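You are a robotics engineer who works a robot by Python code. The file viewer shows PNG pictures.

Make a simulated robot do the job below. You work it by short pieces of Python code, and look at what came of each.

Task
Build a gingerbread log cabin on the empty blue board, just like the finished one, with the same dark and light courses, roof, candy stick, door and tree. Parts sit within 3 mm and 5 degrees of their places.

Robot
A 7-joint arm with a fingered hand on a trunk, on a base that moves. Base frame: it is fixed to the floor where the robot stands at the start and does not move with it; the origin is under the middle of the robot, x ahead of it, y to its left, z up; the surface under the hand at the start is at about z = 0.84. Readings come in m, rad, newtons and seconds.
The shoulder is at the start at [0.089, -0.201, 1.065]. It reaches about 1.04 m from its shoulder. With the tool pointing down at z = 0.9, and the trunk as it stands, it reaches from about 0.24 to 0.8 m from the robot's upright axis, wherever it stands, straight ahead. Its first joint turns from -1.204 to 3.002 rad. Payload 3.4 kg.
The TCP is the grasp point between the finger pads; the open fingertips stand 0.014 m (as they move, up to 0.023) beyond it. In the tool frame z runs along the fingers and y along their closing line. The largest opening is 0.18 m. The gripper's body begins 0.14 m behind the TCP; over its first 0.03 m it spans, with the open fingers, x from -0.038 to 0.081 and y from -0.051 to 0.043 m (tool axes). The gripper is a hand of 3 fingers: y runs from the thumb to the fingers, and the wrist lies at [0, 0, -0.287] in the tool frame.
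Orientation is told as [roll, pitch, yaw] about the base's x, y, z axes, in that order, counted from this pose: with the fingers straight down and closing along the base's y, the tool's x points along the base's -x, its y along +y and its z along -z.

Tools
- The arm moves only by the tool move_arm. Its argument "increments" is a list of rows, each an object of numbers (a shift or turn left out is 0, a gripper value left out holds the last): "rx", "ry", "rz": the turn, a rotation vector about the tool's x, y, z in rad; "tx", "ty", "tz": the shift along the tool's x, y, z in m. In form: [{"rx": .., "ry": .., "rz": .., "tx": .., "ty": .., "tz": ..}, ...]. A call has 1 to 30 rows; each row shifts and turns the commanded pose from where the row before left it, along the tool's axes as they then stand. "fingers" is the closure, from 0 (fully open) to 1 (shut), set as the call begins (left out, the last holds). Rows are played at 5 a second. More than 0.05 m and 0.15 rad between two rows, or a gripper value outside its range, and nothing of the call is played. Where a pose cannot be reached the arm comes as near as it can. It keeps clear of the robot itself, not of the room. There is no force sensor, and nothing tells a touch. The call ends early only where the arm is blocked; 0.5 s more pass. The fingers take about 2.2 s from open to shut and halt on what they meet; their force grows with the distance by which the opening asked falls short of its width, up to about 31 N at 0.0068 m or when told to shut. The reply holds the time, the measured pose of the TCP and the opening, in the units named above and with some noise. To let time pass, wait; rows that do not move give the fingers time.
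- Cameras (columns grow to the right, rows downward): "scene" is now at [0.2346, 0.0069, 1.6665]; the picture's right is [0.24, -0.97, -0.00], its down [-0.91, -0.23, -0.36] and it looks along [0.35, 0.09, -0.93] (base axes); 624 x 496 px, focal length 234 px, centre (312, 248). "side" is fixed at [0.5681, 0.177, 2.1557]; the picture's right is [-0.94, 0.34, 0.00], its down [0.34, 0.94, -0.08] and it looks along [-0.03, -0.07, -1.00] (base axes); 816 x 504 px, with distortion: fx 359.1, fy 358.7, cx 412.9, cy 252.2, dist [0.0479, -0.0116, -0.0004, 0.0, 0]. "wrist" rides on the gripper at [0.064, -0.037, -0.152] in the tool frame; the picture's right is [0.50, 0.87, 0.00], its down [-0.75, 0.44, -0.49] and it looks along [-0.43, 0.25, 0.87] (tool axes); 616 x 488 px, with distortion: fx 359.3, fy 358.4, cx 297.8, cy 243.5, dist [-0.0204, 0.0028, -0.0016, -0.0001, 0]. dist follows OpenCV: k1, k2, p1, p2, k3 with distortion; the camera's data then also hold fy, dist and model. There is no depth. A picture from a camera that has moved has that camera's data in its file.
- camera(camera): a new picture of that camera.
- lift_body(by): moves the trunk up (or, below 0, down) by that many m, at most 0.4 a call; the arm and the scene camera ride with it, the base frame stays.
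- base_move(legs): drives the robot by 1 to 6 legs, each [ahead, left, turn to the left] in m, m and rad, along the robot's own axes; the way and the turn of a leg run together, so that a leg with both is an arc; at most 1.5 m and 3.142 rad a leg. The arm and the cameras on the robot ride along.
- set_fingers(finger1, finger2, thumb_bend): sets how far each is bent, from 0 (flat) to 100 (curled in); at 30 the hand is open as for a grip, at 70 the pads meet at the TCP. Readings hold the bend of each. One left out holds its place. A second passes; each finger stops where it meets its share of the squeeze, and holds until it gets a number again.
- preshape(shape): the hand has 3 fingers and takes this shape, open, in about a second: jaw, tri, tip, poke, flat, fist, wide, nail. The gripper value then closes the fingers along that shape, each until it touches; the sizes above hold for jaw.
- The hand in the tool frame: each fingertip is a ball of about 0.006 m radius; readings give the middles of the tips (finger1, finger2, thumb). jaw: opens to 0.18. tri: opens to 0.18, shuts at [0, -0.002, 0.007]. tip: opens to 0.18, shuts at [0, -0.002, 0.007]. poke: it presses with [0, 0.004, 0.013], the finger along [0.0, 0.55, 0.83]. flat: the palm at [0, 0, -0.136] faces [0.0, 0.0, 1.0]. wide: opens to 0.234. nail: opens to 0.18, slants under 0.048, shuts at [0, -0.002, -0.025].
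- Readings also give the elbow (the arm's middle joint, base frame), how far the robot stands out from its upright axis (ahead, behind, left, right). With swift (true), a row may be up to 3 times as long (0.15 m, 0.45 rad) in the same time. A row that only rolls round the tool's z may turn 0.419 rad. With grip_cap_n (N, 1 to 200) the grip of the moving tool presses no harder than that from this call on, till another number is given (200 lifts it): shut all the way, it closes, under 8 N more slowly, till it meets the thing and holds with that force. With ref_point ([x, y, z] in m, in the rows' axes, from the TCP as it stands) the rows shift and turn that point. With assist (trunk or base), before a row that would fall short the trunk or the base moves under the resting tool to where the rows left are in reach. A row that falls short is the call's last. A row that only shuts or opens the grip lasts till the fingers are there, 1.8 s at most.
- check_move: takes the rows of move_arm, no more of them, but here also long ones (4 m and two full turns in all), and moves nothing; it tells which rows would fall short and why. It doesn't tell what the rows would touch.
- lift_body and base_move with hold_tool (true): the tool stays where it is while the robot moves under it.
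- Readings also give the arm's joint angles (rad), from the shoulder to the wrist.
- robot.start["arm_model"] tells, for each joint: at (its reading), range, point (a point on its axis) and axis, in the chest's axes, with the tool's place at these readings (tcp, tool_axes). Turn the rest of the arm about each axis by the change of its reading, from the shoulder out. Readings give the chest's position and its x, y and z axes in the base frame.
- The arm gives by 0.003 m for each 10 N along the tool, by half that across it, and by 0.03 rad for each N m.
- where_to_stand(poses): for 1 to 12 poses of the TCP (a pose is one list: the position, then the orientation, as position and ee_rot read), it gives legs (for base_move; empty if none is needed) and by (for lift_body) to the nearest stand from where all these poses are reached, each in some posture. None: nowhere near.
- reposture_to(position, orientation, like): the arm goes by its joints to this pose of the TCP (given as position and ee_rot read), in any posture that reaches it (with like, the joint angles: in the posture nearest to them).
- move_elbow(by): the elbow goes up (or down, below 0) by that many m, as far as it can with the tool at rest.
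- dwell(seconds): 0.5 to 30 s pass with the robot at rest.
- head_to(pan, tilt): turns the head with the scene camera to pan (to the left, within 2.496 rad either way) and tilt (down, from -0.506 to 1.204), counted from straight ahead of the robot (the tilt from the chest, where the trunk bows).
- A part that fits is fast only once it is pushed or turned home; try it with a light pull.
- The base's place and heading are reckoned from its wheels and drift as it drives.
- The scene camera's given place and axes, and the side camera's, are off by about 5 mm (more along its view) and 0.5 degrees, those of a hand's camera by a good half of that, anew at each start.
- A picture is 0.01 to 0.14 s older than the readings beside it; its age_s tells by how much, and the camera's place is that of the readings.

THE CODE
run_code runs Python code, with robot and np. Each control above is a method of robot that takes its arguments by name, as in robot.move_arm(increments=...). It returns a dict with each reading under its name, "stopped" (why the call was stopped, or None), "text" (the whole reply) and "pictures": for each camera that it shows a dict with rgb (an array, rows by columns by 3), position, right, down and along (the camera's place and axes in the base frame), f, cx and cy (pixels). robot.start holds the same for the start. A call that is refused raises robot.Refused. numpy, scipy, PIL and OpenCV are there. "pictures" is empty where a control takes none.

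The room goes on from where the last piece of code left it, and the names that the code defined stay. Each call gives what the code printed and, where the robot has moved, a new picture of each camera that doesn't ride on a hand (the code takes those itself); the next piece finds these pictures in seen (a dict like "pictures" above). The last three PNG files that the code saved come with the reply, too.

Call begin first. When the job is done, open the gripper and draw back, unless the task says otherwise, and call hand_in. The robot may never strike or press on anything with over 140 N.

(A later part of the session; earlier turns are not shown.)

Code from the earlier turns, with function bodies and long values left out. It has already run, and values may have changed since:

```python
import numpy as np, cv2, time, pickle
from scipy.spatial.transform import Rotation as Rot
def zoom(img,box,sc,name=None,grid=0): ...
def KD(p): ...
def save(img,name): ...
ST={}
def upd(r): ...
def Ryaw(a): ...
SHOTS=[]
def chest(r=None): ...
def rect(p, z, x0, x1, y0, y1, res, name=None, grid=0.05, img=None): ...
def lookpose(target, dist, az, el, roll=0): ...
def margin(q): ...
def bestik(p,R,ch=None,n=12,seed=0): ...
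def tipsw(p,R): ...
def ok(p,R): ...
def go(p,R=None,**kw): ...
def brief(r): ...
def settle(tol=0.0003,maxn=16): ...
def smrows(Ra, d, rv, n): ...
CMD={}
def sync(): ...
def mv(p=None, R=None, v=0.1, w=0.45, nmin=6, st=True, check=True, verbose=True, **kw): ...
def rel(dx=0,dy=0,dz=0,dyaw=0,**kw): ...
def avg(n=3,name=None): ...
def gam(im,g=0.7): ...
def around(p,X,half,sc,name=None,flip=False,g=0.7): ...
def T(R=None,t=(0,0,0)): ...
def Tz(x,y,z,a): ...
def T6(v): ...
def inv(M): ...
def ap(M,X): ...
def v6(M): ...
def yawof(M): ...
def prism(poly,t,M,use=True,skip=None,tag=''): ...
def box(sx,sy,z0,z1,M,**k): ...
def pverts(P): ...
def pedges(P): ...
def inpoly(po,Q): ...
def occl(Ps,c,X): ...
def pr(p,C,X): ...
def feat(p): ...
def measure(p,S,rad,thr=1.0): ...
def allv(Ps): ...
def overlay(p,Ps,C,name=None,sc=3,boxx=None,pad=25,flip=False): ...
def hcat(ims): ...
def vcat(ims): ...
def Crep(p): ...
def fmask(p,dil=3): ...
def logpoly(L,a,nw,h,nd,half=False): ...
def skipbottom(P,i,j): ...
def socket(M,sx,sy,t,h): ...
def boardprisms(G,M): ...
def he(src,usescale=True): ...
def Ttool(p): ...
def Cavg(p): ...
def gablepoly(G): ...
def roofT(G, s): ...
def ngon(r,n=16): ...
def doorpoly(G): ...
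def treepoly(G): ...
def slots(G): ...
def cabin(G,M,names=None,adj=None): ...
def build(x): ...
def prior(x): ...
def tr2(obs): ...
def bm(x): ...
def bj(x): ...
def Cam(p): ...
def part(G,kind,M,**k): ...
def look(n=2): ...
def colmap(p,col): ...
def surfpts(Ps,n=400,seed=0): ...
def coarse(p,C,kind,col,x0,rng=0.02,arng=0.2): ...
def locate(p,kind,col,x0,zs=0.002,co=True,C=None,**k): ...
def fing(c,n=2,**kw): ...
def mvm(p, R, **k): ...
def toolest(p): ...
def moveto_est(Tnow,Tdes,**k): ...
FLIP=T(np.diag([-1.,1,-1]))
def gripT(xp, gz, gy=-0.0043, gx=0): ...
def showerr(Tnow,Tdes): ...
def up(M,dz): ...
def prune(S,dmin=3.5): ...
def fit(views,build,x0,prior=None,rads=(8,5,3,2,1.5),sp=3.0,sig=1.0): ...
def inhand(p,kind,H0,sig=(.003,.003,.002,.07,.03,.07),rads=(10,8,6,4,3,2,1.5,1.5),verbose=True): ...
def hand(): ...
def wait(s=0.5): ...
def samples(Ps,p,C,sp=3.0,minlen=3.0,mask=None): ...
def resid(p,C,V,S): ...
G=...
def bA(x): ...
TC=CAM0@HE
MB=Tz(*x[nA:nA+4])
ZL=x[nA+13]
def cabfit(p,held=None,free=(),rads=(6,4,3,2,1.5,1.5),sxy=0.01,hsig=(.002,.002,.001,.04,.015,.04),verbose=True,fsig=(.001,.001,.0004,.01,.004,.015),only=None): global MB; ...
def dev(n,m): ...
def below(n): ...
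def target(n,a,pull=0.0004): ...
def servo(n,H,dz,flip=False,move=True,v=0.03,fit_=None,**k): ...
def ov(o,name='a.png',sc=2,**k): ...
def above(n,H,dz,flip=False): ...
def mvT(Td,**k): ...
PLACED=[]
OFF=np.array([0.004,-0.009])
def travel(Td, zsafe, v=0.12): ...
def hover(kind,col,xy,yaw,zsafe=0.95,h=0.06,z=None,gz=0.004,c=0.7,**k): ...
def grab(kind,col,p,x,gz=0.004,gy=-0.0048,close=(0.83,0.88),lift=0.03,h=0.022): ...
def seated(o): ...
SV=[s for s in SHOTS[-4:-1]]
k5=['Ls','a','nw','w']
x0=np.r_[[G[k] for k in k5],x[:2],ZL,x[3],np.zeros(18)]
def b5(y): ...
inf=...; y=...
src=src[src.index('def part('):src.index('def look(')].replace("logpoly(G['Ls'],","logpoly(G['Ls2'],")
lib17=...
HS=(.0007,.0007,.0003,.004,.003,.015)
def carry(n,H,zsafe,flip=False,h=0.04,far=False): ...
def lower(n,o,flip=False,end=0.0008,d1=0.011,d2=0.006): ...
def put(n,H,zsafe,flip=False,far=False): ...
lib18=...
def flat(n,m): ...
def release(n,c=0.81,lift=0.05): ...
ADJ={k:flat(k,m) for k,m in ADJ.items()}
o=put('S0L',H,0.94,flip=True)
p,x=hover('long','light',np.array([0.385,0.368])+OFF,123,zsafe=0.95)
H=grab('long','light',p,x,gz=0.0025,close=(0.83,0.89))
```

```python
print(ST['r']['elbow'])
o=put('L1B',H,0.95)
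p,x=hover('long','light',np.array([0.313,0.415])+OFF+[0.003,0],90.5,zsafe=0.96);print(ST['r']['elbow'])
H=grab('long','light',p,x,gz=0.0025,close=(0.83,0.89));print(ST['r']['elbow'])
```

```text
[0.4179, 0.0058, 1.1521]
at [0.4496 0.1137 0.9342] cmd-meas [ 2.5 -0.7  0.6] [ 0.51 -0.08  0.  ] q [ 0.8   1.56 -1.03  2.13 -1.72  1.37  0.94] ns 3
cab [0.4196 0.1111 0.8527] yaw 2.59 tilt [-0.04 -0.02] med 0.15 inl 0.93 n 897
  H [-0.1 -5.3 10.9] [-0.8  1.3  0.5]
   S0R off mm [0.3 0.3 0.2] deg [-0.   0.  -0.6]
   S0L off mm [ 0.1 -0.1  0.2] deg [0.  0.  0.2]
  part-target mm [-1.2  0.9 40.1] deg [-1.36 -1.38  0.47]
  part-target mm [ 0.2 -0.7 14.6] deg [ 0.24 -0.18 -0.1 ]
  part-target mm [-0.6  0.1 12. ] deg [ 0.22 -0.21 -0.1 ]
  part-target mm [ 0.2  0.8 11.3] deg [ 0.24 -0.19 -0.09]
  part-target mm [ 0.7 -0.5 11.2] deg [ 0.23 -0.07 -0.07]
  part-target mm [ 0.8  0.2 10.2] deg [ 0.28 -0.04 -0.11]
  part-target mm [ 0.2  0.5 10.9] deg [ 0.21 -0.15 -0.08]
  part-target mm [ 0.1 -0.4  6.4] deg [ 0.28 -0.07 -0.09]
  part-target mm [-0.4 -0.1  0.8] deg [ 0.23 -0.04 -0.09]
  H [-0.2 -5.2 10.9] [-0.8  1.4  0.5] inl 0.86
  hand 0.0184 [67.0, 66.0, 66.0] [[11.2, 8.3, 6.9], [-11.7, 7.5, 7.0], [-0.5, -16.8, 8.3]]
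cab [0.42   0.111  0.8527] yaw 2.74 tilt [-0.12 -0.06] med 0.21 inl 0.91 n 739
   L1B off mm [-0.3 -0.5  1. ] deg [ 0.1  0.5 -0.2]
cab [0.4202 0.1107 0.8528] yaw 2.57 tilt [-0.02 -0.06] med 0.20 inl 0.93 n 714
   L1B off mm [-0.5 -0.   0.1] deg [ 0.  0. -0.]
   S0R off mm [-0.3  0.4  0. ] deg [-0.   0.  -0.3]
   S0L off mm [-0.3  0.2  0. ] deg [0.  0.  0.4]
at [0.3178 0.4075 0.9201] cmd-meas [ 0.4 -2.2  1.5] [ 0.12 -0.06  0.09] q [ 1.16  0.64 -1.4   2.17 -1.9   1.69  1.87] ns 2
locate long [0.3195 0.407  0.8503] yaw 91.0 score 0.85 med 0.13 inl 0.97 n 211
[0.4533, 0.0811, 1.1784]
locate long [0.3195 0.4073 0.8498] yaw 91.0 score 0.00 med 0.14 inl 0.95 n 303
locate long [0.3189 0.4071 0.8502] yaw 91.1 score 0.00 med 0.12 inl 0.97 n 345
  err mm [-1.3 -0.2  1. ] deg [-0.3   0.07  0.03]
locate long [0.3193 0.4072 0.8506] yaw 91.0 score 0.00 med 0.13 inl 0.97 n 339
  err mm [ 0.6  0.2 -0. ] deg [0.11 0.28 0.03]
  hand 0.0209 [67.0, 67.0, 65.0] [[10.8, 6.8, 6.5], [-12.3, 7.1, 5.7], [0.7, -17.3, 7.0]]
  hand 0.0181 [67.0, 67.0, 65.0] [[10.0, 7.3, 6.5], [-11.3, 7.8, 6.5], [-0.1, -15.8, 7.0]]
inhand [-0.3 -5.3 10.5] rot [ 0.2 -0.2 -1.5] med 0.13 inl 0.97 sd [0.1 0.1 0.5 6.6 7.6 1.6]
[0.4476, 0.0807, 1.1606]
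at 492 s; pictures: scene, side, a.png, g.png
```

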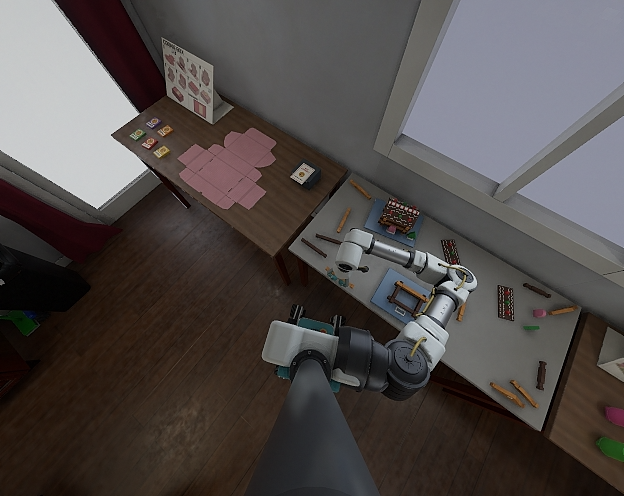

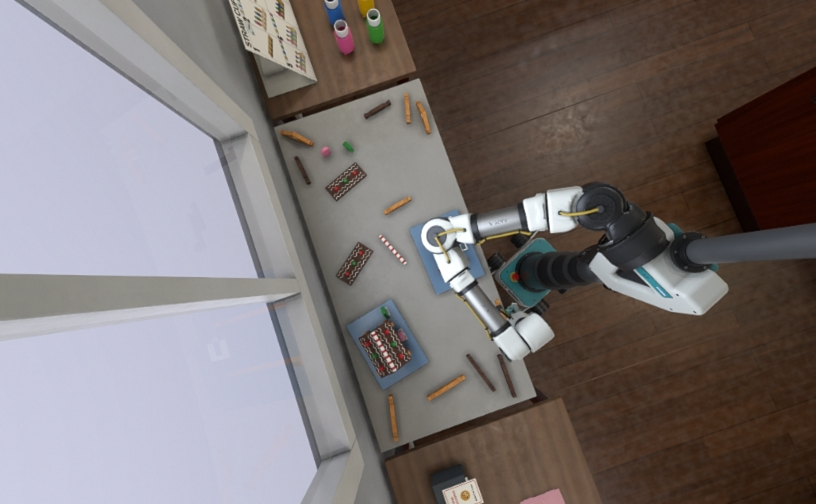

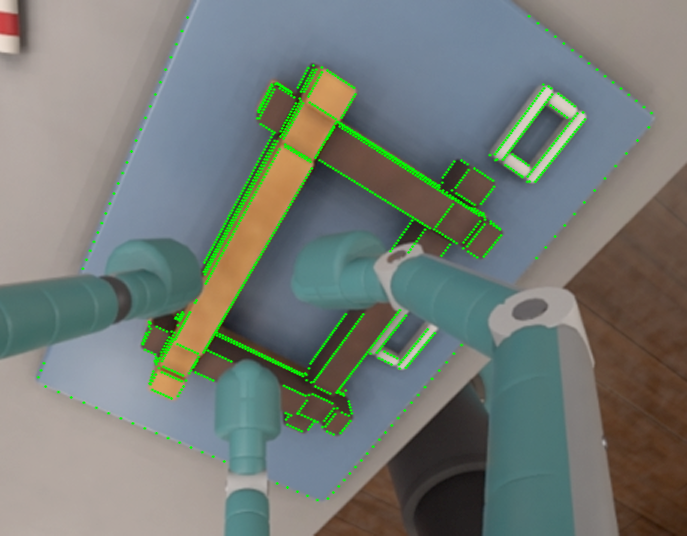

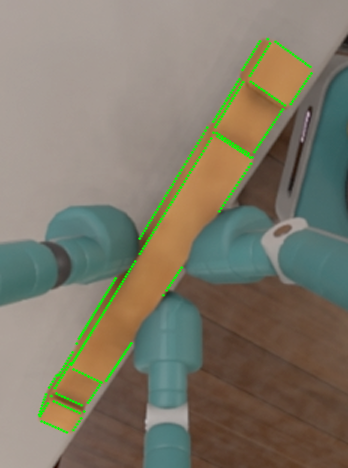

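```python
o=put('L1F',H,0.96)
p,x=hover('short','light',[0.5323,-0.109],190.3,zsafe=0.96)
H=grab('short','light',p,x,gz=0.0025,close=(0.83,0.89))
```

```text
at [0.3765 0.1067 0.9332] cmd-meas [ 1.7 -0.5  2. ] [ 0.14 -0.09  0.19] q [ 1.01  1.67 -1.3   2.33 -1.76  1.32  1.02] ns 3
cab [0.4204 0.1118 0.8522] yaw 2.61 tilt [ 0.04 -0.  ] med 0.13 inl 0.95 n 886
  H [-0.2 -5.5 10.8] [-1.5  0.8 -1.3]
   S0R off mm [ 0.   0.5 -0. ] deg [ 0.1 -0.  -0.2]
   S0L off mm [-0.1  0.3  0. ] deg [0.1 0.  0.6]
  part-target mm [-0.8 -2.  39.8] deg [-1.16 -1.68  0.02]
  part-target mm [-0.8  0.2 14.5] deg [-0.21 -0.34  0.01]
  part-target mm [ 0.7 -0.5 12.9] deg [-0.21 -0.28 -0.09]
  part-target mm [ 0.3 -0.2 12.1] deg [-0.24 -0.32 -0.07]
  part-target mm [ 0.4 -0.8  5.1] deg [-0.17 -0.18  0.03]
  part-target mm [ 0.8 -0.1  1.4] deg [-0.21 -0.22  0.1 ]
  H [-0.2 -5.4 10.8] [-1.5  0.8 -1.3] inl 0.96
  hand 0.0184 [67.0, 66.0, 65.0] [[13.0, 7.5, 6.4], [-12.8, 8.0, 7.2], [0.0, -16.8, 7.5]]
cab [0.4207 0.112  0.8528] yaw 2.52 tilt [ 0.03 -0.02] med 0.16 inl 0.94 n 699
   L1F off mm [ 0.3 -0.1  0.9] deg [ 0.  -0.2  0.1]
cab [0.4208 0.112  0.8528] yaw 2.50 tilt [ 0.03 -0.01] med 0.16 inl 0.95 n 722
   L1F off mm [ 0.2 -0.1  0.1] deg [ 0.  -0.   0.1]
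   S0R off mm [-0.7  0.3  0. ] deg [-0. -0.  0.]
   S0L off mm [-0.4  0.4  0. ] deg [-0.   0.   0.4]
at [ 0.5338 -0.1125  0.9222] cmd-meas [ 1.  -1.3  0.9] [ 0.41 -0.04  0.3 ] q [ 0.96  1.78 -1.32  1.61 -1.47  1.2  -1.51] ns 3
locate short [ 0.531  -0.1099  0.8487] yaw 190.5 score 0.84 med 0.17 inl 0.86 n 141
locate short [ 0.5321 -0.111   0.8497] yaw 190.4 score 0.00 med 0.14 inl 0.92 n 215
locate short [ 0.531  -0.1098  0.8488] yaw 190.4 score 0.00 med 0.16 inl 0.95 n 254
  err mm [-1.8 -1.5 -1.1] deg [ 0.05  0.2  -0.24]
locate short [ 0.5311 -0.1089  0.8488] yaw 190.4 score 0.00 med 0.14 inl 0.95 n 256
  err mm [0.  1.2 0.3] deg [ 0.23 -0.26  0.27]
locate short [ 0.5311 -0.1102  0.849 ] yaw 190.4 score 0.00 med 0.16 inl 0.94 n 249
  err mm [ 0.6 -0.2  0.1] deg [ 0.    0.01 -0.22]
  hand 0.0193 [67.0, 67.0, 66.0] [[11.6, 8.8, 6.7], [-12.2, 7.4, 8.1], [-0.4, -15.8, 6.1]]
  hand 0.0193 [67.0, 67.0, 66.0] [[11.6, 8.8, 6.7], [-12.2, 7.4, 8.1], [-0.4, -15.8, 6.1]]
inhand [ 1.5 -4.3  8.5] rot [ 2.4 -0.2  0.4] med 0.13 inl 0.95 sd [0.1 0.1 0.4 6.8 6.2 1.7]
at 548 s; pictures: scene, side, a.png, g.png
```

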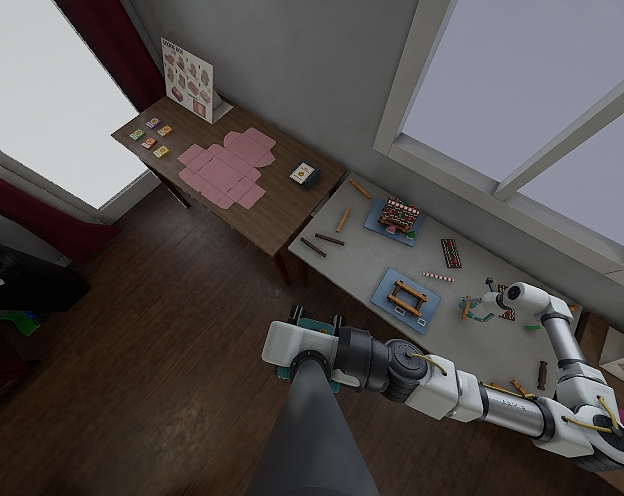

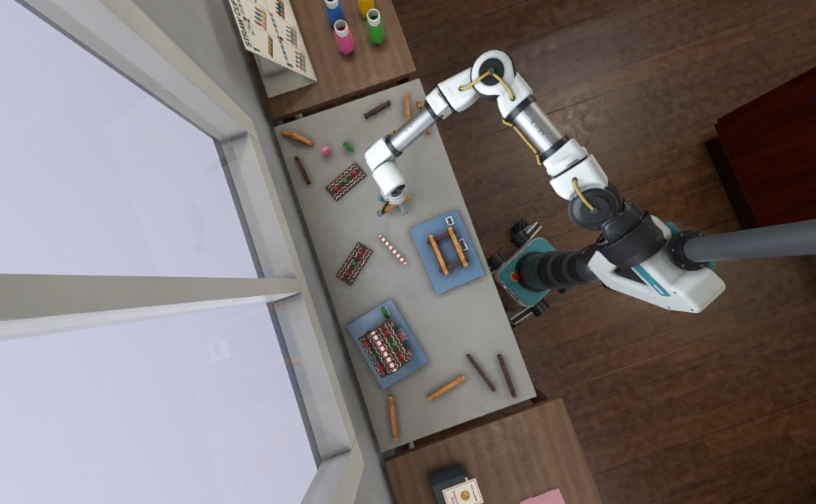

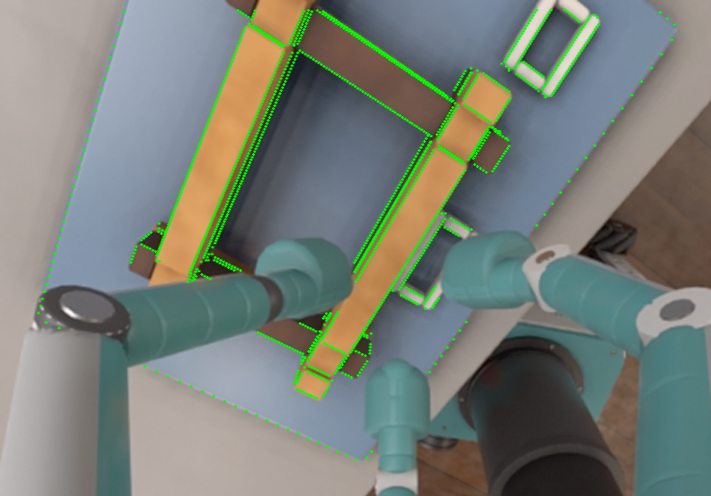

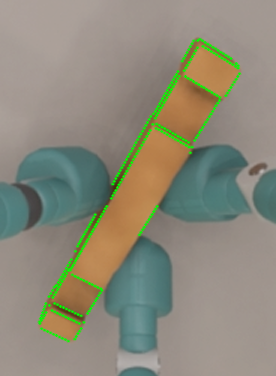

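```python
o=put('S1L',H,0.96,flip=True)
p,x=hover('short','light',np.array([0.372,-0.433])+OFF+[-0.003,0.002],76,zsafe=0.97,h=0.08,c=0.78);print(ST['r']['elbow'])
overlay(p,part(G,'short',Tz(*x)),Cam(p),'g.png',sc=1.5,boxx=(0,0,616,488));
```

```text
at [0.4182 0.1612 0.9413] cmd-meas [-0.2 -0.3  1.2] [ 0.24 -0.42 -0.18] q [ 0.97  1.5  -1.16  2.23 -1.72  1.41 -0.48] ns 2
cab [0.4203 0.1118 0.8521] yaw 2.69 tilt [ 0.03 -0.03] med 0.16 inl 0.95 n 670
  H [ 1.7 -4.4  8.3] [1.9 0.  0.5]
   L1F off mm [ 0.3  0.  -0. ] deg [0.  0.2 0.1]
   L1B off mm [-0.1 -0.1  0. ] deg [0.  0.1 0.1]
  part-target mm [ 2.2 -1.3 40.4] deg [0.25 0.13 0.17]
  part-target mm [ 0.4  1.2 14.9] deg [ 0.22 -0.26 -0.46]
  part-target mm [ 0.1  0.2 11. ] deg [ 0.23 -0.18  0.2 ]
  part-target mm [ 0.2 -0.1  6. ] deg [ 0.23 -0.22  0.19]
  part-target mm [-0.1  0.   1.4] deg [ 0.22 -0.25  0.3 ]
  H [ 1.7 -4.4  8.3] [1.9 0.  0.5] inl 0.94
  hand 0.0195 [67.0, 67.0, 66.0] [[11.6, 8.8, 6.7], [-12.2, 7.4, 8.1], [-0.4, -15.8, 6.1]]
cab [0.4201 0.1115 0.8527] yaw 2.60 tilt [ 0.05 -0.06] med 0.20 inl 0.85 n 502
   S1L off mm [-0.5  0.3  0.5] deg [-0.2  0.7  0.3]
cab [0.4201 0.1115 0.8526] yaw 2.65 tilt [0.07 0.  ] med 0.17 inl 0.98 n 513
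   S1L off mm [-0.6  0.3  0.1] deg [-0.   0.   0.4]
   L1F off mm [-0.7 -0.2  0. ] deg [-0.   0.   0.3]
   L1B off mm [-0.5  0.5 -0. ] deg [-0.   0.  -0.1]
at [ 0.3689 -0.4374  0.9415] cmd-meas [-0.2 -1.8  0.8] [ 0.19 -0.17  0.08] q [ 1.12  2.07 -1.8   1.05 -1.03  1.15 -0.52] ns 2
locate short [ 0.3731 -0.4412  0.8499] yaw 74.3 score 0.80 med 0.11 inl 0.93 n 123
[0.1019, -0.2243, 1.3648]
at 584 s; pictures: scene, side, a.png, g.png
```

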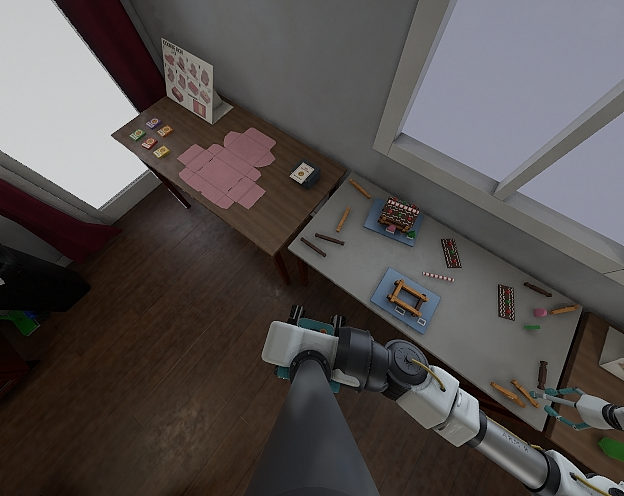

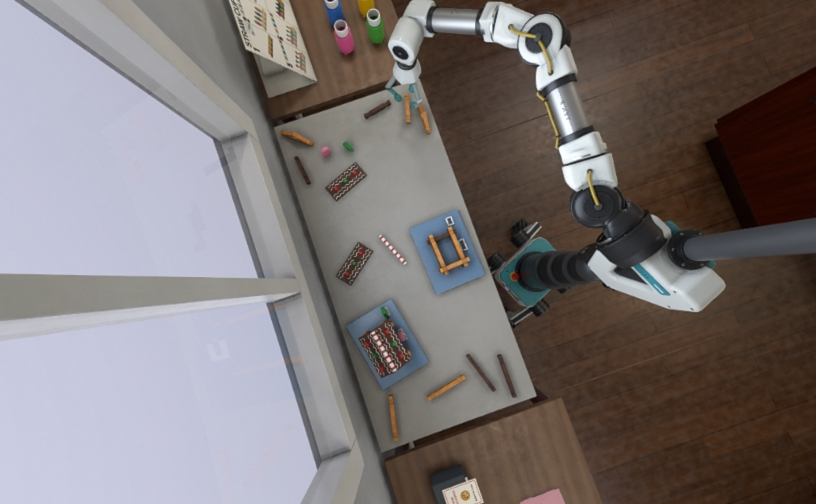

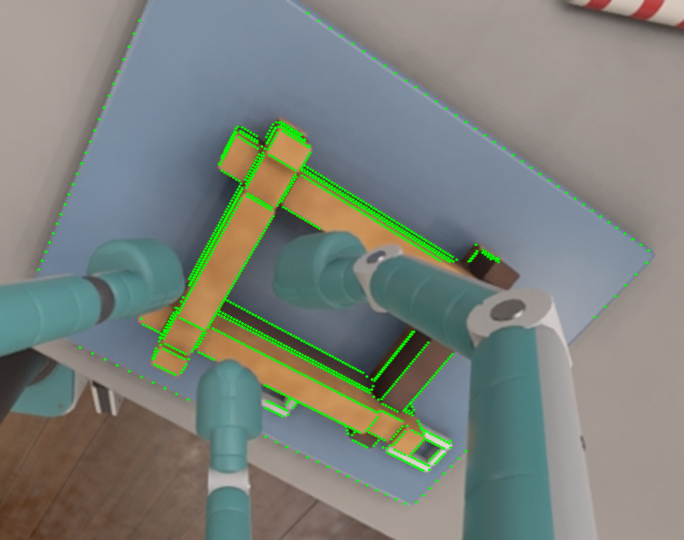

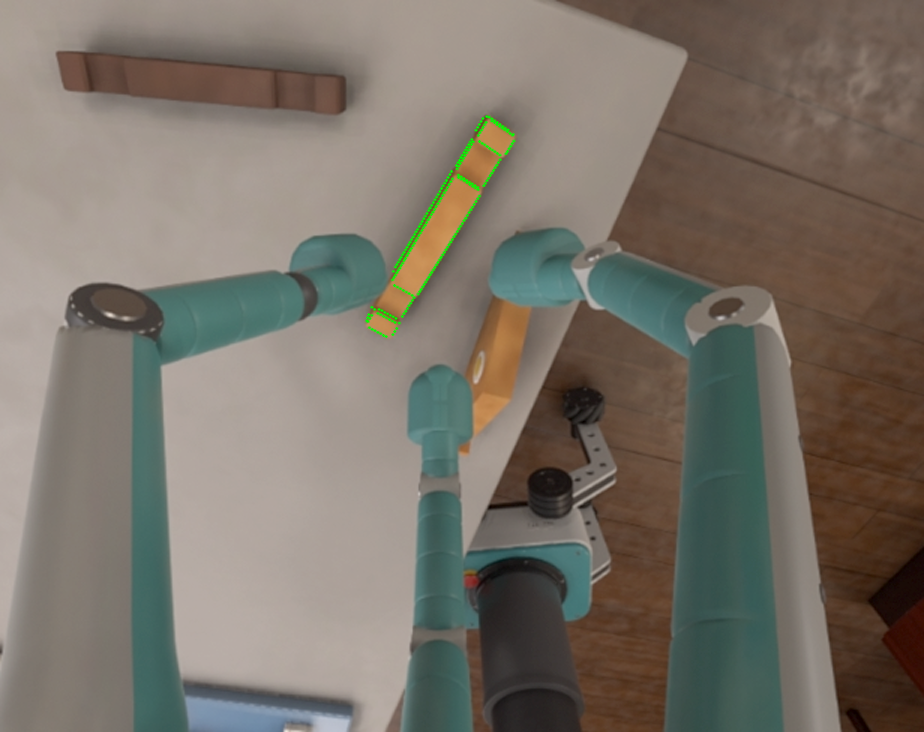

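```python
def onplane(p,uv,x0):
    K,D=KD(p);n=cv2.undistortPoints(np.array(uv,float).reshape(-1,1,2),K,D).reshape(-1,2);d=np.c_[n,np.ones(len(n))]@TC[:3,:3].T;o=TC[:3,3];return o+d*((x0-o[0])/d[:,0])[:,None]
print(onplane(p,np.array([[385,270],[335,280],[308,292]])/1.5,0)*1e3, onplane(p,np.array([[115,305]])/1.5,0.008)*1e3, onplane(p,np.array([[115,320],[115,700]])/1.5,0.0)*1e3)
hand()
xg=locate(p,'gable','light',[0.326,-0.388,ZL,np.radians(90)],rng=0.015,arng=0.1)
overlay(p,part(G,'gable',Tz(*xg)),Cam(p),'g.png',sc=3);
```

```text
[[  0.     -21.9601  22.2314]
 [  0.     -35.5422  -5.2672]
 [  0.     -40.4715 -20.7818]] [[  8.     -65.5708 -74.5142]] [[   0.      -67.4682  -67.4842]
 [   0.      -36.6242 -126.7891]]
  hand 0.037 [61.0, 61.0, 62.0] [[22.2, 12.2, 7.4], [-21.9, 12.8, 7.4], [0.7, -26.5, 8.1]]
locate gable [ 0.3288 -0.3881  0.8478] yaw 89.4 score 0.73 med 0.17 inl 0.89 n 85
at 584 s; pictures: g.png
```

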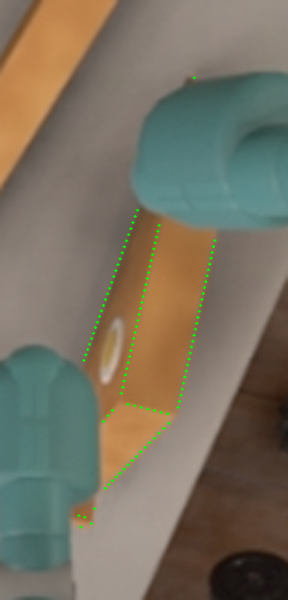

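```python
lib19=r'''
FD=np.array([[0.866,0.5],[-0.866,0.5],[0,-1.]])
def handspheres(rs):
    out=[]
    for d,r in zip(FD,np.broadcast_to(rs,3)):
        t=np.array([-d[1],d[0]])
        ch=np.array([[r,.007,.006],[r+.006,-.003,.007],[r+.014,-.021,.008],[0.040+r,-.074,.011],[.035,-.15,.014]])
        for a,b in zip(ch[:-1],ch[1:]):
            for f in np.linspace(0,1,8): c=a+(b-a)*f;out.append([*(d*c[0]),c[1],c[2]])
        for s in(-1,1):
            for rr,z in((r+.003,.002),(r+.009,-.008)): out.append([*(d*rr+s*t*.0055),z,.006])
    for z in(-.15,-.18,-.22,-.26): out.append([0,0,z,.05])
    out.append([.066,-.036,-.165,.025])
    return np.array(out)
def sdfprism(P,X):
    x=ap(inv(P['M']),X);q=x[:,[0,2]];a=P['poly'][None];e=np.roll(P['poly'],-1,0)[None]-a;w=q[:,None]-a
    t=np.clip((w*e).sum(2)/((e*e).sum(2)+1e-15),0,1);d2=np.linalg.norm(w-e*t[...,None],axis=2).min(1)*np.where(inpoly(P['poly'],q),-1,1);dy=abs(x[:,1])-P['t']/2
    return np.minimum(np.maximum(d2,dy),0)+np.hypot(np.maximum(d2,0),np.maximum(dy,0))
def clearance(Tt,rs,Ps):
    S=handspheres(rs);X=ap(Tt,S[:,:3]);best=(9,)
    for P in Ps:
        d=sdfprism(P,X)-S[:,3];i=d.argmin()
        if d[i]<best[0]: best=(d[i],P.get('name',P['tag']),np.round(S[i,:3]*1e3))
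    return (round(float(best[0])*1e3,1),)+best[1:]
def rof(c): return 0.006+0.09*(1-c)
'''
open('lib19.py','w').write(lib19); exec(lib19)
xg[2]=ZL;cl=[clearance(up(gripT(x,0.0025,-0.0048),dz),rof(0.78),part(G,'gable',Tz(*xg))) for dz in(0,0.02,0.04)];print(cl)
if min(c[0] for c in cl)>4: H=grab('short','light',p,x,gz=0.0025,close=(0.83,0.89))
```

```text
[(4.3, 'gable', array([22., 19.,  2.])), (13.3, 'gable', array([22., 19.,  2.])), (20.5, 'gable', array([-22.,  19.,   2.]))]
locate short [ 0.3729 -0.4413  0.8497] yaw 74.3 score 0.00 med 0.13 inl 0.93 n 216
locate short [ 0.3734 -0.4417  0.8506] yaw 74.3 score 0.00 med 0.15 inl 0.92 n 254
  err mm [ 1.   0.3 -0.3] deg [-0.22  0.1   0.14]
  hand 0.0167 [68.0, 68.0, 66.0] [[8.0, 6.9, 6.1], [-9.5, 7.6, 5.7], [-0.1, -15.1, 6.4]]
  hand 0.018 [66.0, 66.0, 66.0] [[13.1, 7.9, 7.2], [-13.4, 9.9, 7.1], [0.0, -16.2, 8.1]]
inhand [-0.3 -4.3 11. ] rot [-0.7  1.   1. ] med 0.12 inl 0.91 sd [0.1 0.1 0.4 7.1 6.3 1.8]
at 596 s; pictures: scene, side, g.png
```

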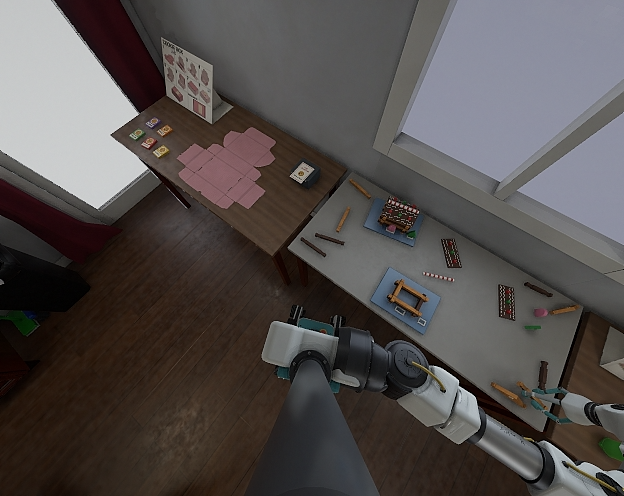

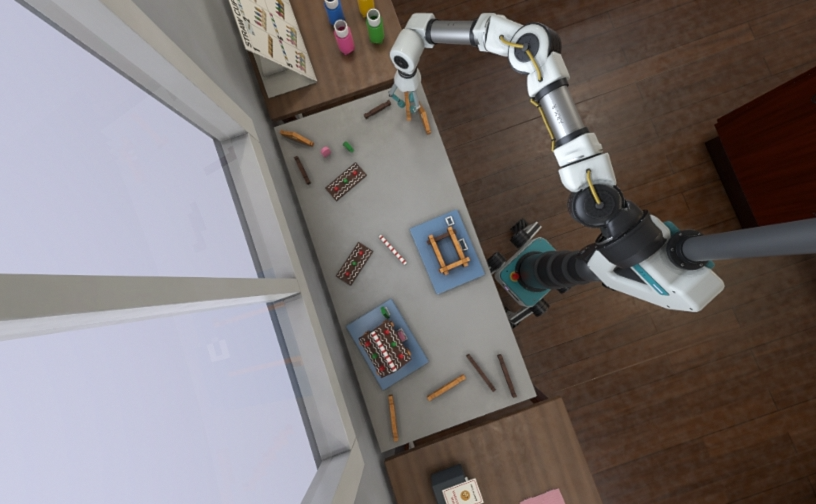

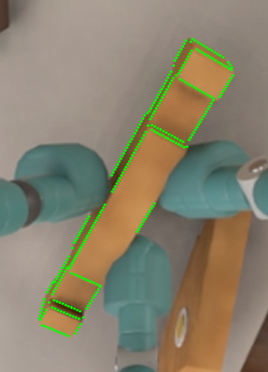

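```python
o=put('S1R',H,0.97,flip=True)
p,x=hover('long','dark',np.array([0.453,0.562])+OFF+[0.003,0],107,zsafe=0.98);print(ST['r']['elbow'])
H=grab('long','dark',p,x,gz=0.0025,close=(0.83,0.89));print(ST['r']['elbow'])
```

```text
at [0.4225 0.0508 0.9437] cmd-meas [ 0.5 -0.3  1.2] [ 0.24 -0.26  0.25] q [ 0.96  1.76 -1.23  2.17 -1.64  1.31 -0.77] ns 2
cab [0.4195 0.1111 0.8534] yaw 2.56 tilt [ 0.1  -0.02] med 0.17 inl 0.93 n 855
  H [-0.2 -4.5 10.8] [-0.8  1.1  1.1]
   L1F off mm [-0.5  0.2  0.1] deg [0.  0.2 0.2]
   L1B off mm [-0.3 -0.2  0.1] deg [ 0.   0.1 -0.1]
  part-target mm [-0.1 -1.3 38.9] deg [-0.25  0.15  0.01]
  part-target mm [ 0.4  1.1 15.5] deg [ 0.08 -0.29 -0.1 ]
  part-target mm [-0.  -1.2 12. ] deg [ 0.12 -0.24 -0.18]
  part-target mm [-0.4 -0.1 11.5] deg [ 0.09 -0.27 -0.14]
  part-target mm [ 0.1 -0.1  5.5] deg [ 0.12 -0.28 -0.09]
  part-target mm [ 0.2 -0.2  1. ] deg [ 0.1  -0.19 -0.  ]
  H [-0.2 -4.7 10.6] [-0.8  1.1  1.2] inl 0.92
  hand 0.0183 [66.0, 66.0, 66.0] [[13.1, 7.9, 7.2], [-13.0, 8.1, 6.8], [0.0, -16.2, 8.1]]
cab [0.4201 0.1115 0.853 ] yaw 2.67 tilt [0.03 0.05] med 0.17 inl 0.91 n 796
   S1R off mm [-0.2 -0.1  0.8] deg [ 0.2  0.3 -0.3]
cab [0.4201 0.1115 0.8531] yaw 2.65 tilt [ 0.04 -0.03] med 0.17 inl 0.94 n 785
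   S1R off mm [-0.2 -0.2  0.1] deg [-0.   0.  -0.3]
   L1F off mm [-0.5  0.3  0. ] deg [0.  0.  0.3]
   L1B off mm [-0.2 -0.3  0. ] deg [-0.  0.  0.]
at [0.4568 0.5529 0.9194] cmd-meas [-0.4 -1.5  2.9] [-0.   -0.18 -0.09] q [ 1.23  0.34 -1.3   1.5  -1.92  1.69  1.2 ] ns 2
locate long [0.4587 0.553  0.8504] yaw 106.8 score 0.82 med 0.14 inl 1.00 n 235
[0.4638, 0.197, 1.1788]
locate long [0.4585 0.5535 0.8498] yaw 106.8 score 0.00 med 0.15 inl 0.97 n 303
locate long [0.4586 0.5524 0.85  ] yaw 106.8 score 0.00 med 0.14 inl 0.97 n 341
  err mm [-0.2 -0.9 -0.4] deg [-0.08  0.16  0.03]
  hand 0.0194 [67.0, 67.0, 66.0] [[11.4, 7.6, 7.1], [-11.7, 8.3, 5.9], [0.5, -16.1, 8.4]]
  hand 0.0195 [66.0, 67.0, 66.0] [[12.9, 7.5, 7.1], [-11.7, 8.3, 5.9], [0.5, -16.1, 8.4]]
inhand [ 1.  -4.6 10.6] rot [ 2.  -0.6 -0.1] med 0.08 inl 0.97 sd [0.1 0.1 0.5 6.3 7.9 1.5]
[0.4577, 0.1971, 1.1623]
at 648 s; pictures: scene, side, a.png, g.png
```

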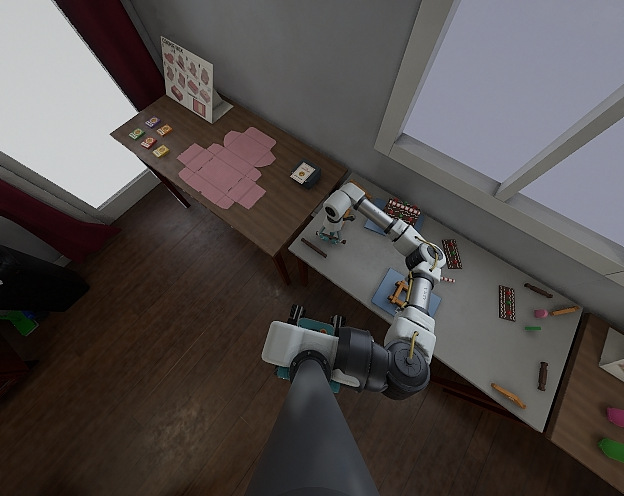

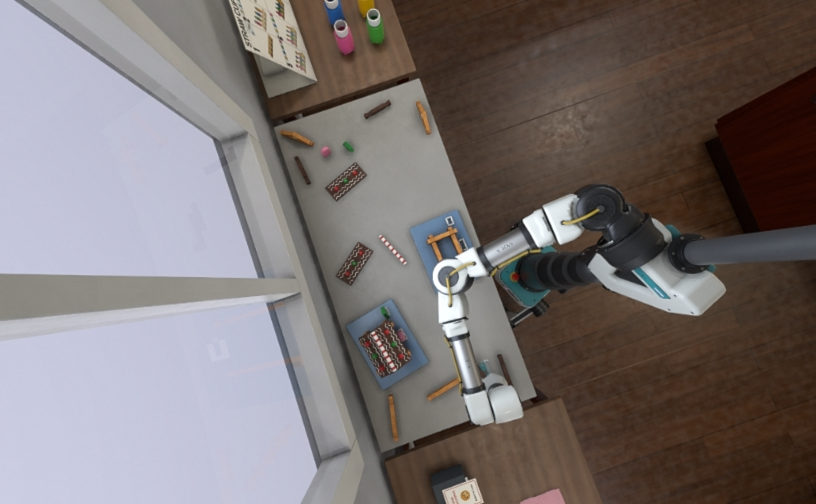

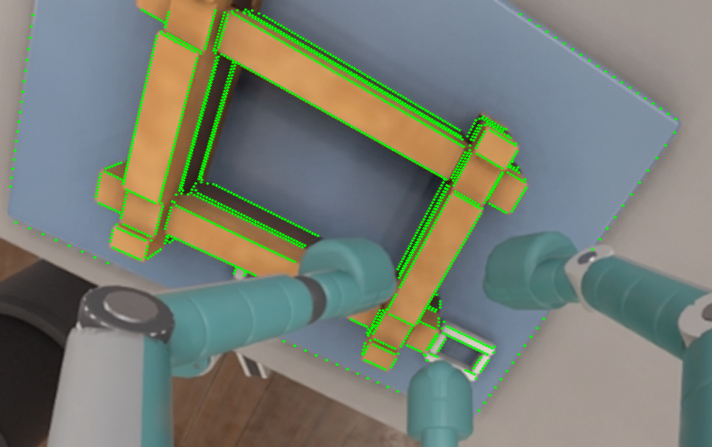

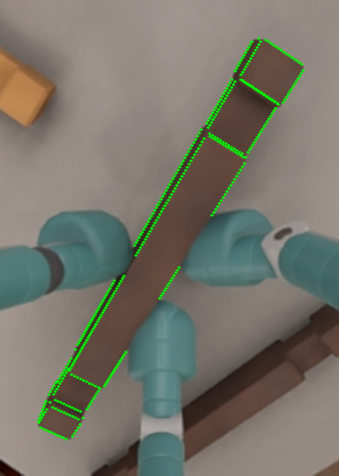

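```python
o=put('L2B',H,0.98)
p,x=hover('long','dark',np.array([0.37,0.603])+OFF+[0.003,0],90,zsafe=0.98);print(ST['r']['elbow'])
H=grab('long','dark',p,x,gz=0.0025,close=(0.83,0.89));print(ST['r']['elbow'])
```

```text
at [0.452  0.1146 0.9544] cmd-meas [-0.5 -2.1  2.7] [ 0.15 -0.27 -0.11] q [ 1.05  1.57 -1.21  2.17 -1.7   1.43  0.95] ns 2
cab [0.4201 0.1122 0.853 ] yaw 2.67 tilt [-0.01 -0.06] med 0.13 inl 0.94 n 790
  H [ 0.8 -4.8 10.5] [ 2.  -0.9 -0.7]
   S1R off mm [-0.3 -0.1  0.2] deg [-0.2  0.1 -0.3]
   S1L off mm [-0.7  0.3  0.1] deg [0.1 0.  0.3]
  part-target mm [-0.2  0.1 40.9] deg [ 0.1   0.28 -0.54]
  part-target mm [ 0.4 -0.6 14.9] deg [ 0.01 -0.28  0.06]
  part-target mm [-0.2  0.5 12.2] deg [-0.03 -0.27  0.09]
  part-target mm [1.  0.5 6.7] deg [-0.04 -0.31  0.08]
  part-target mm [0.4 0.4 6.1] deg [ 0.   -0.25  0.14]
  part-target mm [-0.3 -0.4  1.9] deg [ 0.06 -0.27  0.11]
  H [ 0.8 -4.8 10.5] [ 2.  -0.9 -0.7] inl 0.91
  hand 0.0196 [66.0, 67.0, 66.0] [[13.1, 7.8, 7.1], [-11.7, 8.3, 5.9], [0.5, -16.1, 8.4]]
cab [0.4196 0.1116 0.852 ] yaw 2.72 tilt [-0.09 -0.09] med 0.20 inl 0.93 n 604
   L2B off mm [-0.5 -0.6  0.2] deg [0.6 0.2 0. ]
cab [0.4197 0.1114 0.8522] yaw 2.61 tilt [ 0.03 -0.09] med 0.16 inl 0.94 n 572
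   L2B off mm [-0.6 -0.2  0. ] deg [0.  0.  0.2]
   S1R off mm [-0.7  0.3  0. ] deg [-0.  0.  0.]
   S1L off mm [-0.9  0.3  0. ] deg [0.  0.  0.3]
at [0.3737 0.5945 0.9207] cmd-meas [-1.5 -2.6  3. ] [ 0.11 -0.17 -0.01] q [ 1.25  0.21 -1.4   1.57 -1.89  1.67  1.71] ns 2
locate long [0.3766 0.592  0.8506] yaw 88.9 score 0.83 med 0.12 inl 1.00 n 215
[0.4549, 0.2495, 1.1886]
locate long [0.3771 0.5935 0.8494] yaw 88.9 score 0.00 med 0.12 inl 0.97 n 300
locate long [0.3769 0.5935 0.8503] yaw 89.0 score 0.00 med 0.12 inl 0.96 n 342
  err mm [-1.   0.1  0.2] deg [0.21 0.23 0.29]
  hand 0.0186 [69.0, 69.0, 66.0] [[7.8, 7.4, 4.8], [-8.1, 7.0, 4.9], [-0.5, -14.7, 7.1]]
  hand 0.019 [68.0, 67.0, 65.0] [[9.8, 6.9, 6.4], [-11.2, 7.0, 5.6], [0.4, -15.9, 6.7]]
inhand [ 0.  -4.7  9.1] rot [ 1.  -1.2  0.4] med 0.10 inl 0.95 sd [0.1 0.1 0.6 7.1 9.7 1.9]
[0.449, 0.2514, 1.1708]
at 697 s; pictures: scene, side, a.png, g.png
```

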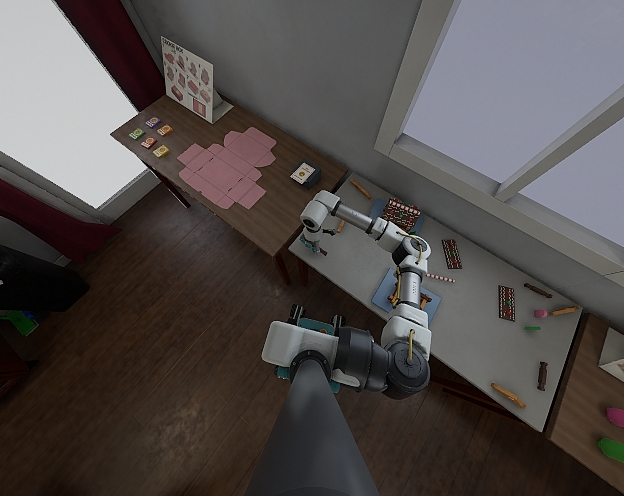

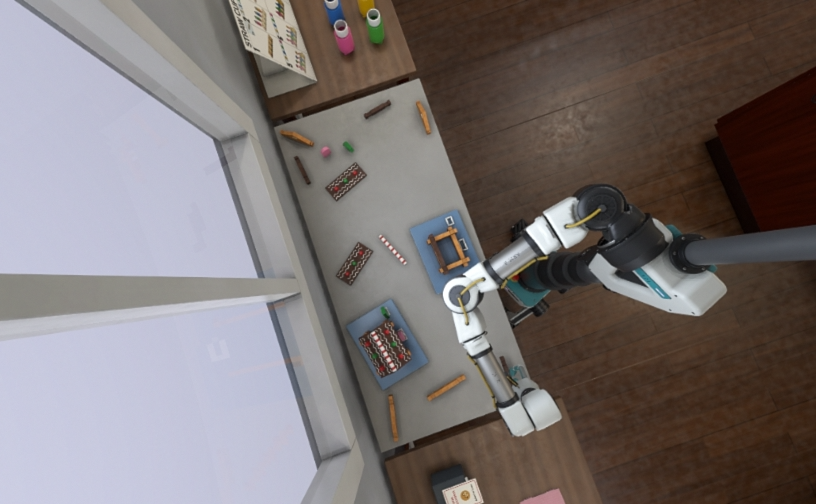

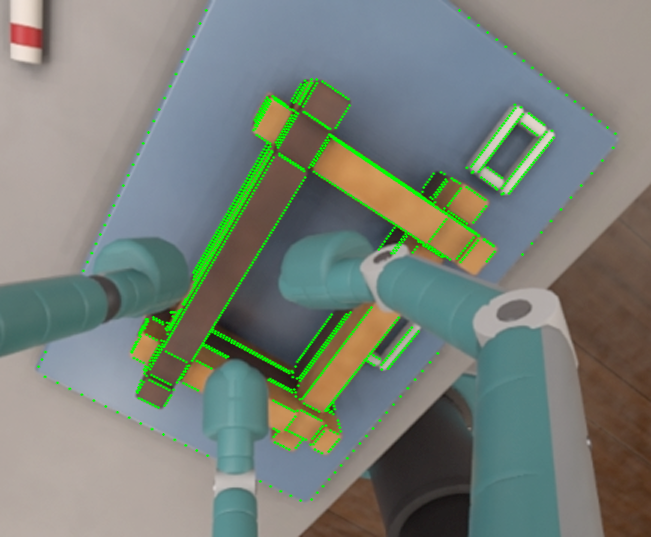

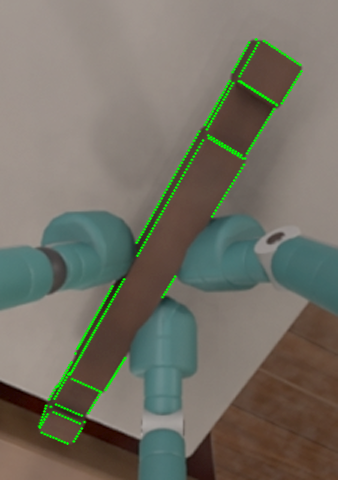

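```python
o=put('L2F',H,0.98)
mv([0.45,0.11,1.06]+CMD['off'],Ryaw(np.radians(130)));print(ST['r']['text'])
```

```text
at [0.3771 0.1106 0.9526] cmd-meas [-0.8 -3.5  2.3] [-0.02 -0.11  0.24] q [ 1.08  1.68 -1.29  2.37 -1.72  1.39  1.07] ns 2
cab [0.4202 0.112  0.8527] yaw 2.61 tilt [ 0.03 -0.01] med 0.15 inl 0.90 n 901
  H [ 0.4 -4.8 10.1] [ 0.8 -0.5  2. ]
   S1R off mm [-0.4  0.2  0.1] deg [-0.  0. -0.]
   S1L off mm [-0.8  0.4 -0. ] deg [0.  0.  0.5]
  part-target mm [-0.7 -1.  39.1] deg [-0.76 -0.24  1.24]
  part-target mm [-0.8  1.3 15.3] deg [-0.08 -0.26  0.42]
  part-target mm [-1.1 -0.9 11.5] deg [ 0.02 -0.19 -0.28]
  part-target mm [-0.2 -0.2 12.1] deg [ 0.   -0.19 -0.33]
  part-target mm [ 0.6 -1.1  5.6] deg [ 0.03 -0.13  0.06]
  part-target mm [-0.6  0.5  6.2] deg [ 0.03 -0.25 -0.32]
  part-target mm [ 0.5 -0.5 -0.1] deg [ 0.16 -0.32  0.06]
  H [ 0.3 -4.6 10. ] [ 0.8 -0.5  2.1] inl 0.85
  hand 0.019 [67.0, 66.0, 66.0] [[11.5, 7.5, 7.1], [-12.9, 9.4, 7.0], [0.1, -15.4, 7.4]]
cab [0.4207 0.1115 0.8531] yaw 2.53 tilt [-0.01  0.16] med 0.25 inl 0.85 n 761
   L2F off mm [-0.1 -0.3 -0.2] deg [0.6 0.1 0.2]
cab [0.4207 0.1116 0.8531] yaw 2.52 tilt [-0.01  0.17] med 0.23 inl 0.86 n 767
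   L2F off mm [-0.  -0.4  0. ] deg [ 0.  -0.   0.3]
   S1R off mm [-0.8  0.2  0. ] deg [ 0.  -0.   0.1]
   S1L off mm [-0.9  0.3 -0. ] deg [ 0.  -0.   0.5]
at [0.4498 0.1085 1.0598] cmd-meas [-0.6 -2.   2.5] [-0.15  0.1   0.17] q [ 1.18  1.6  -1.04  2.15 -1.49  1.68  0.26] ns 2
clock: 730.5
position: [0.4498, 0.1085, 1.0598]
ee_rot: [-0.003, -0.001, 2.266]
width: 0.034
shape: jaw
bend: [63.0, 63.0, 63.0]
fingertips: [[0.0198, 0.0122, 0.0066], [-0.0203, 0.012, 0.0071], [0.0002, -0.0229, 0.007]]
joint angles: [1.185, 1.6, -1.038, 2.15, -1.492, 1.676, 0.255]
elbow: [0.266, -0.1949, 1.3107]
trunk travel left (down, up): [-0.409, 0.133]
robot x, y, heading: [0.0006, 0.3347, 0.392]
stands out: [0.411, 0.286, 0.264, 0.665]
chest position: [0.0083, 0.3266, 1.3023]
chest axes: [[0.924, 0.3822, -0.0139], [-0.3822, 0.9241, 0.0059], [0.0151, -0.0001, 0.9999]]
head pan, tilt: [0.246, 1.201]
at 731 s; pictures: scene, side, a.png
```

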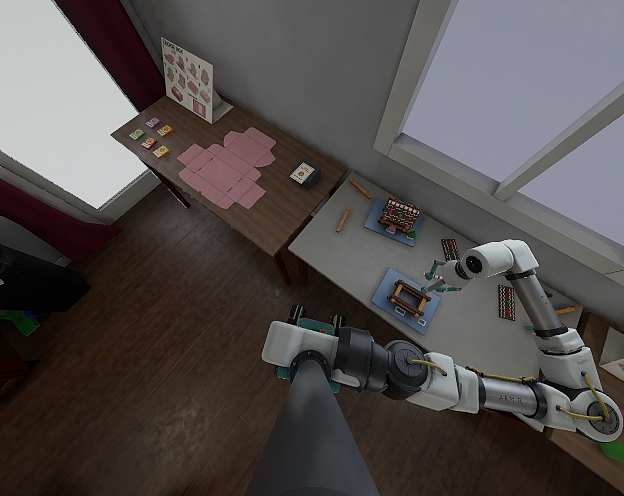

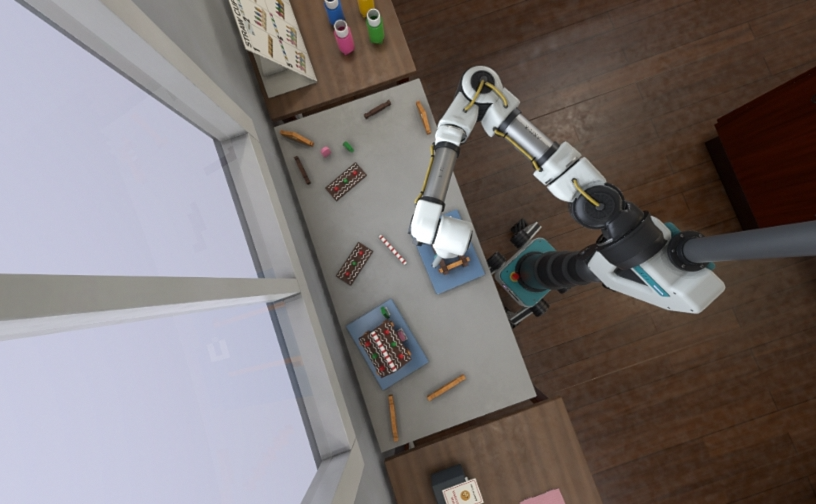

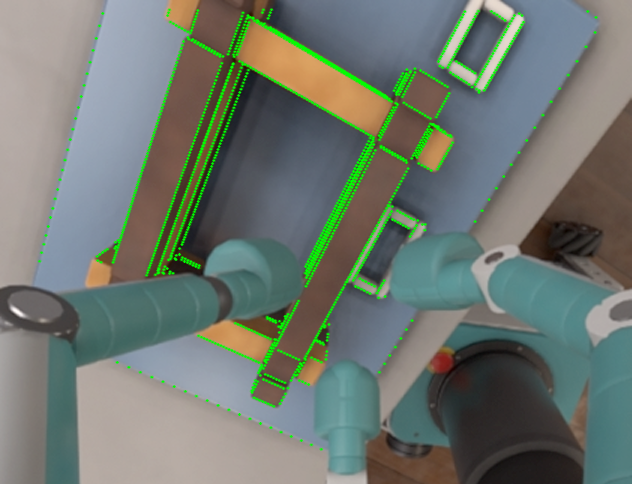

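```python
lib20=r'''
def drive(x,y,h):
    bx,by,bh=ST['r']['robot x, y, heading'];d=Rot.from_rotvec([0,0,-bh]).apply([x-bx,y-by,0])
    legs=[[float(d[0]),float(d[1]),0.0]]
    if abs(h-bh)>0.02: legs.append([0.0,0.0,float(h-bh)])
    r=upd(robot.base_move(legs=legs))
    if r['stopped']: print('BASE STOPPED',r['text'])
    n=settle(maxn=30);sync();CMD['off']=np.zeros(3);print('base',ST['r']['robot x, y, heading'],'tcp',ST['p'],'settle',n,'chest',ST['r']['chest position'])
def W(xy): return ap(MB@inv(MBREF),[xy[0],xy[1],0.85])[:2]
def refind(held=None,z=1.0,yaw=135):
    R=Ryaw(np.radians(yaw));travel(T(R,(MB[0,3]+0.02,MB[1,3],z)),z);p=look();M0=MB.copy()
    cabfit(p,held,rads=(25,18,12,8,5),only=['board'],sxy=0.02,verbose=False);o=cabfit(p,held,rads=(6,4,3,2,1.5,1.5));assert o['inf']['inl']>0.75;return o
'''
open('lib20.py','w').write(lib20); exec(lib20)
MBREF=Tz(0.4205,0.1114,0.853,np.radians(2.55))
drive(0.054,-0.03,0.8);print(ST['r']['text'])
fing(0.5,n=1);o=refind();ov(o,sc=1.5);
```

```text
base [0.0599, -0.0289, 0.793] tcp [ 0.5588 -0.064   1.0595] settle 4 chest [0.0672, -0.0318, 1.3018]
clock: 736.8
position: [0.5588, -0.064, 1.0595]
ee_rot: [0.0, 0.002, 2.665]
width: 0.034
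shape: jaw
bend: [63.0, 63.0, 63.0]
fingertips: [[0.0198, 0.0122, 0.0066], [-0.0203, 0.012, 0.0071], [0.0002, -0.0229, 0.007]]
joint angles: [1.187, 1.595, -1.038, 2.15, -1.496, 1.682, 0.258]
elbow: [0.5052, -0.4106, 1.3069]
trunk travel left (down, up): [-0.408, 0.134]
robot x, y, heading: [0.0599, -0.0289, 0.793]
stands out: [0.413, 0.265, 0.265, 0.665]
chest position: [0.0672, -0.0318, 1.3018]
chest axes: [[0.705, 0.709, -0.0139], [-0.709, 0.7051, 0.0059], [0.014, 0.0057, 0.9999]]
head pan, tilt: [0.246, 1.201]
at [0.4398 0.1129 1.0025] cmd-meas [ 0.9 -1.3 -2.5] [ 0.16  0.   -0.05] q [ 1.21  0.94 -1.15  2.16 -1.7   1.79  1.16] ns 2
cab [0.424  0.1091 0.8533] yaw 2.14 tilt [0.01 0.16] med 0.21 inl 0.91 n 589
at 741 s; pictures: scene, side, a.png
```

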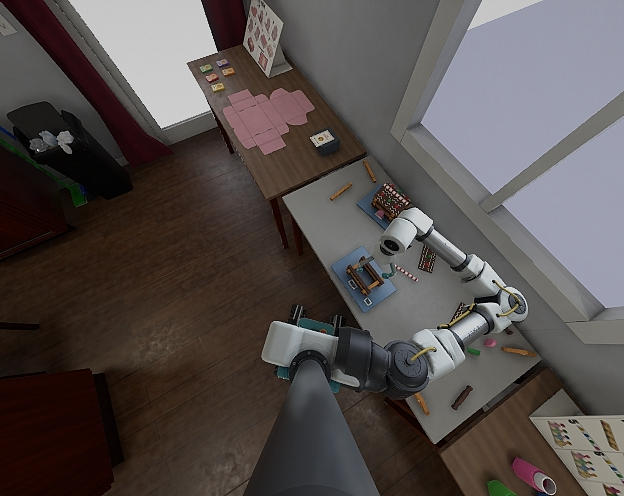

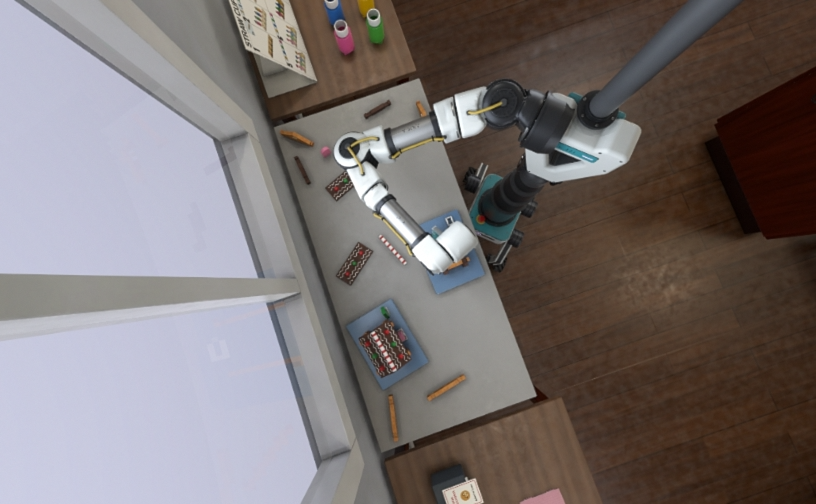

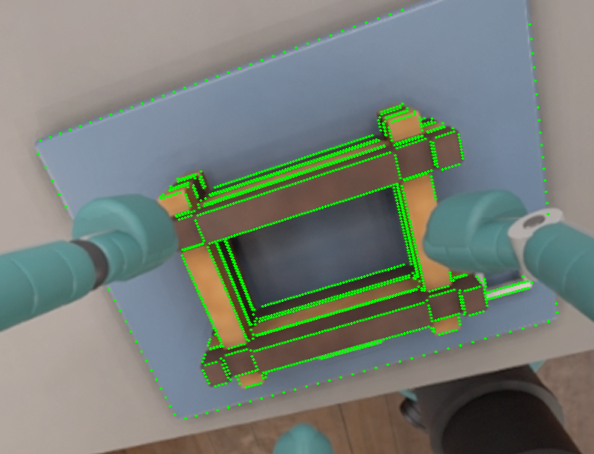

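```python
P=robot.start['pictures']
save(hcat([gam(zoom(P['scene']['rgb'],(330,60,580,240),4,grid=20)),gam(zoom(P['side']['rgb'],(150,0,340,330),3,grid=20))]),'a.png')
```

```text
at 741 s; pictures: a.png
```

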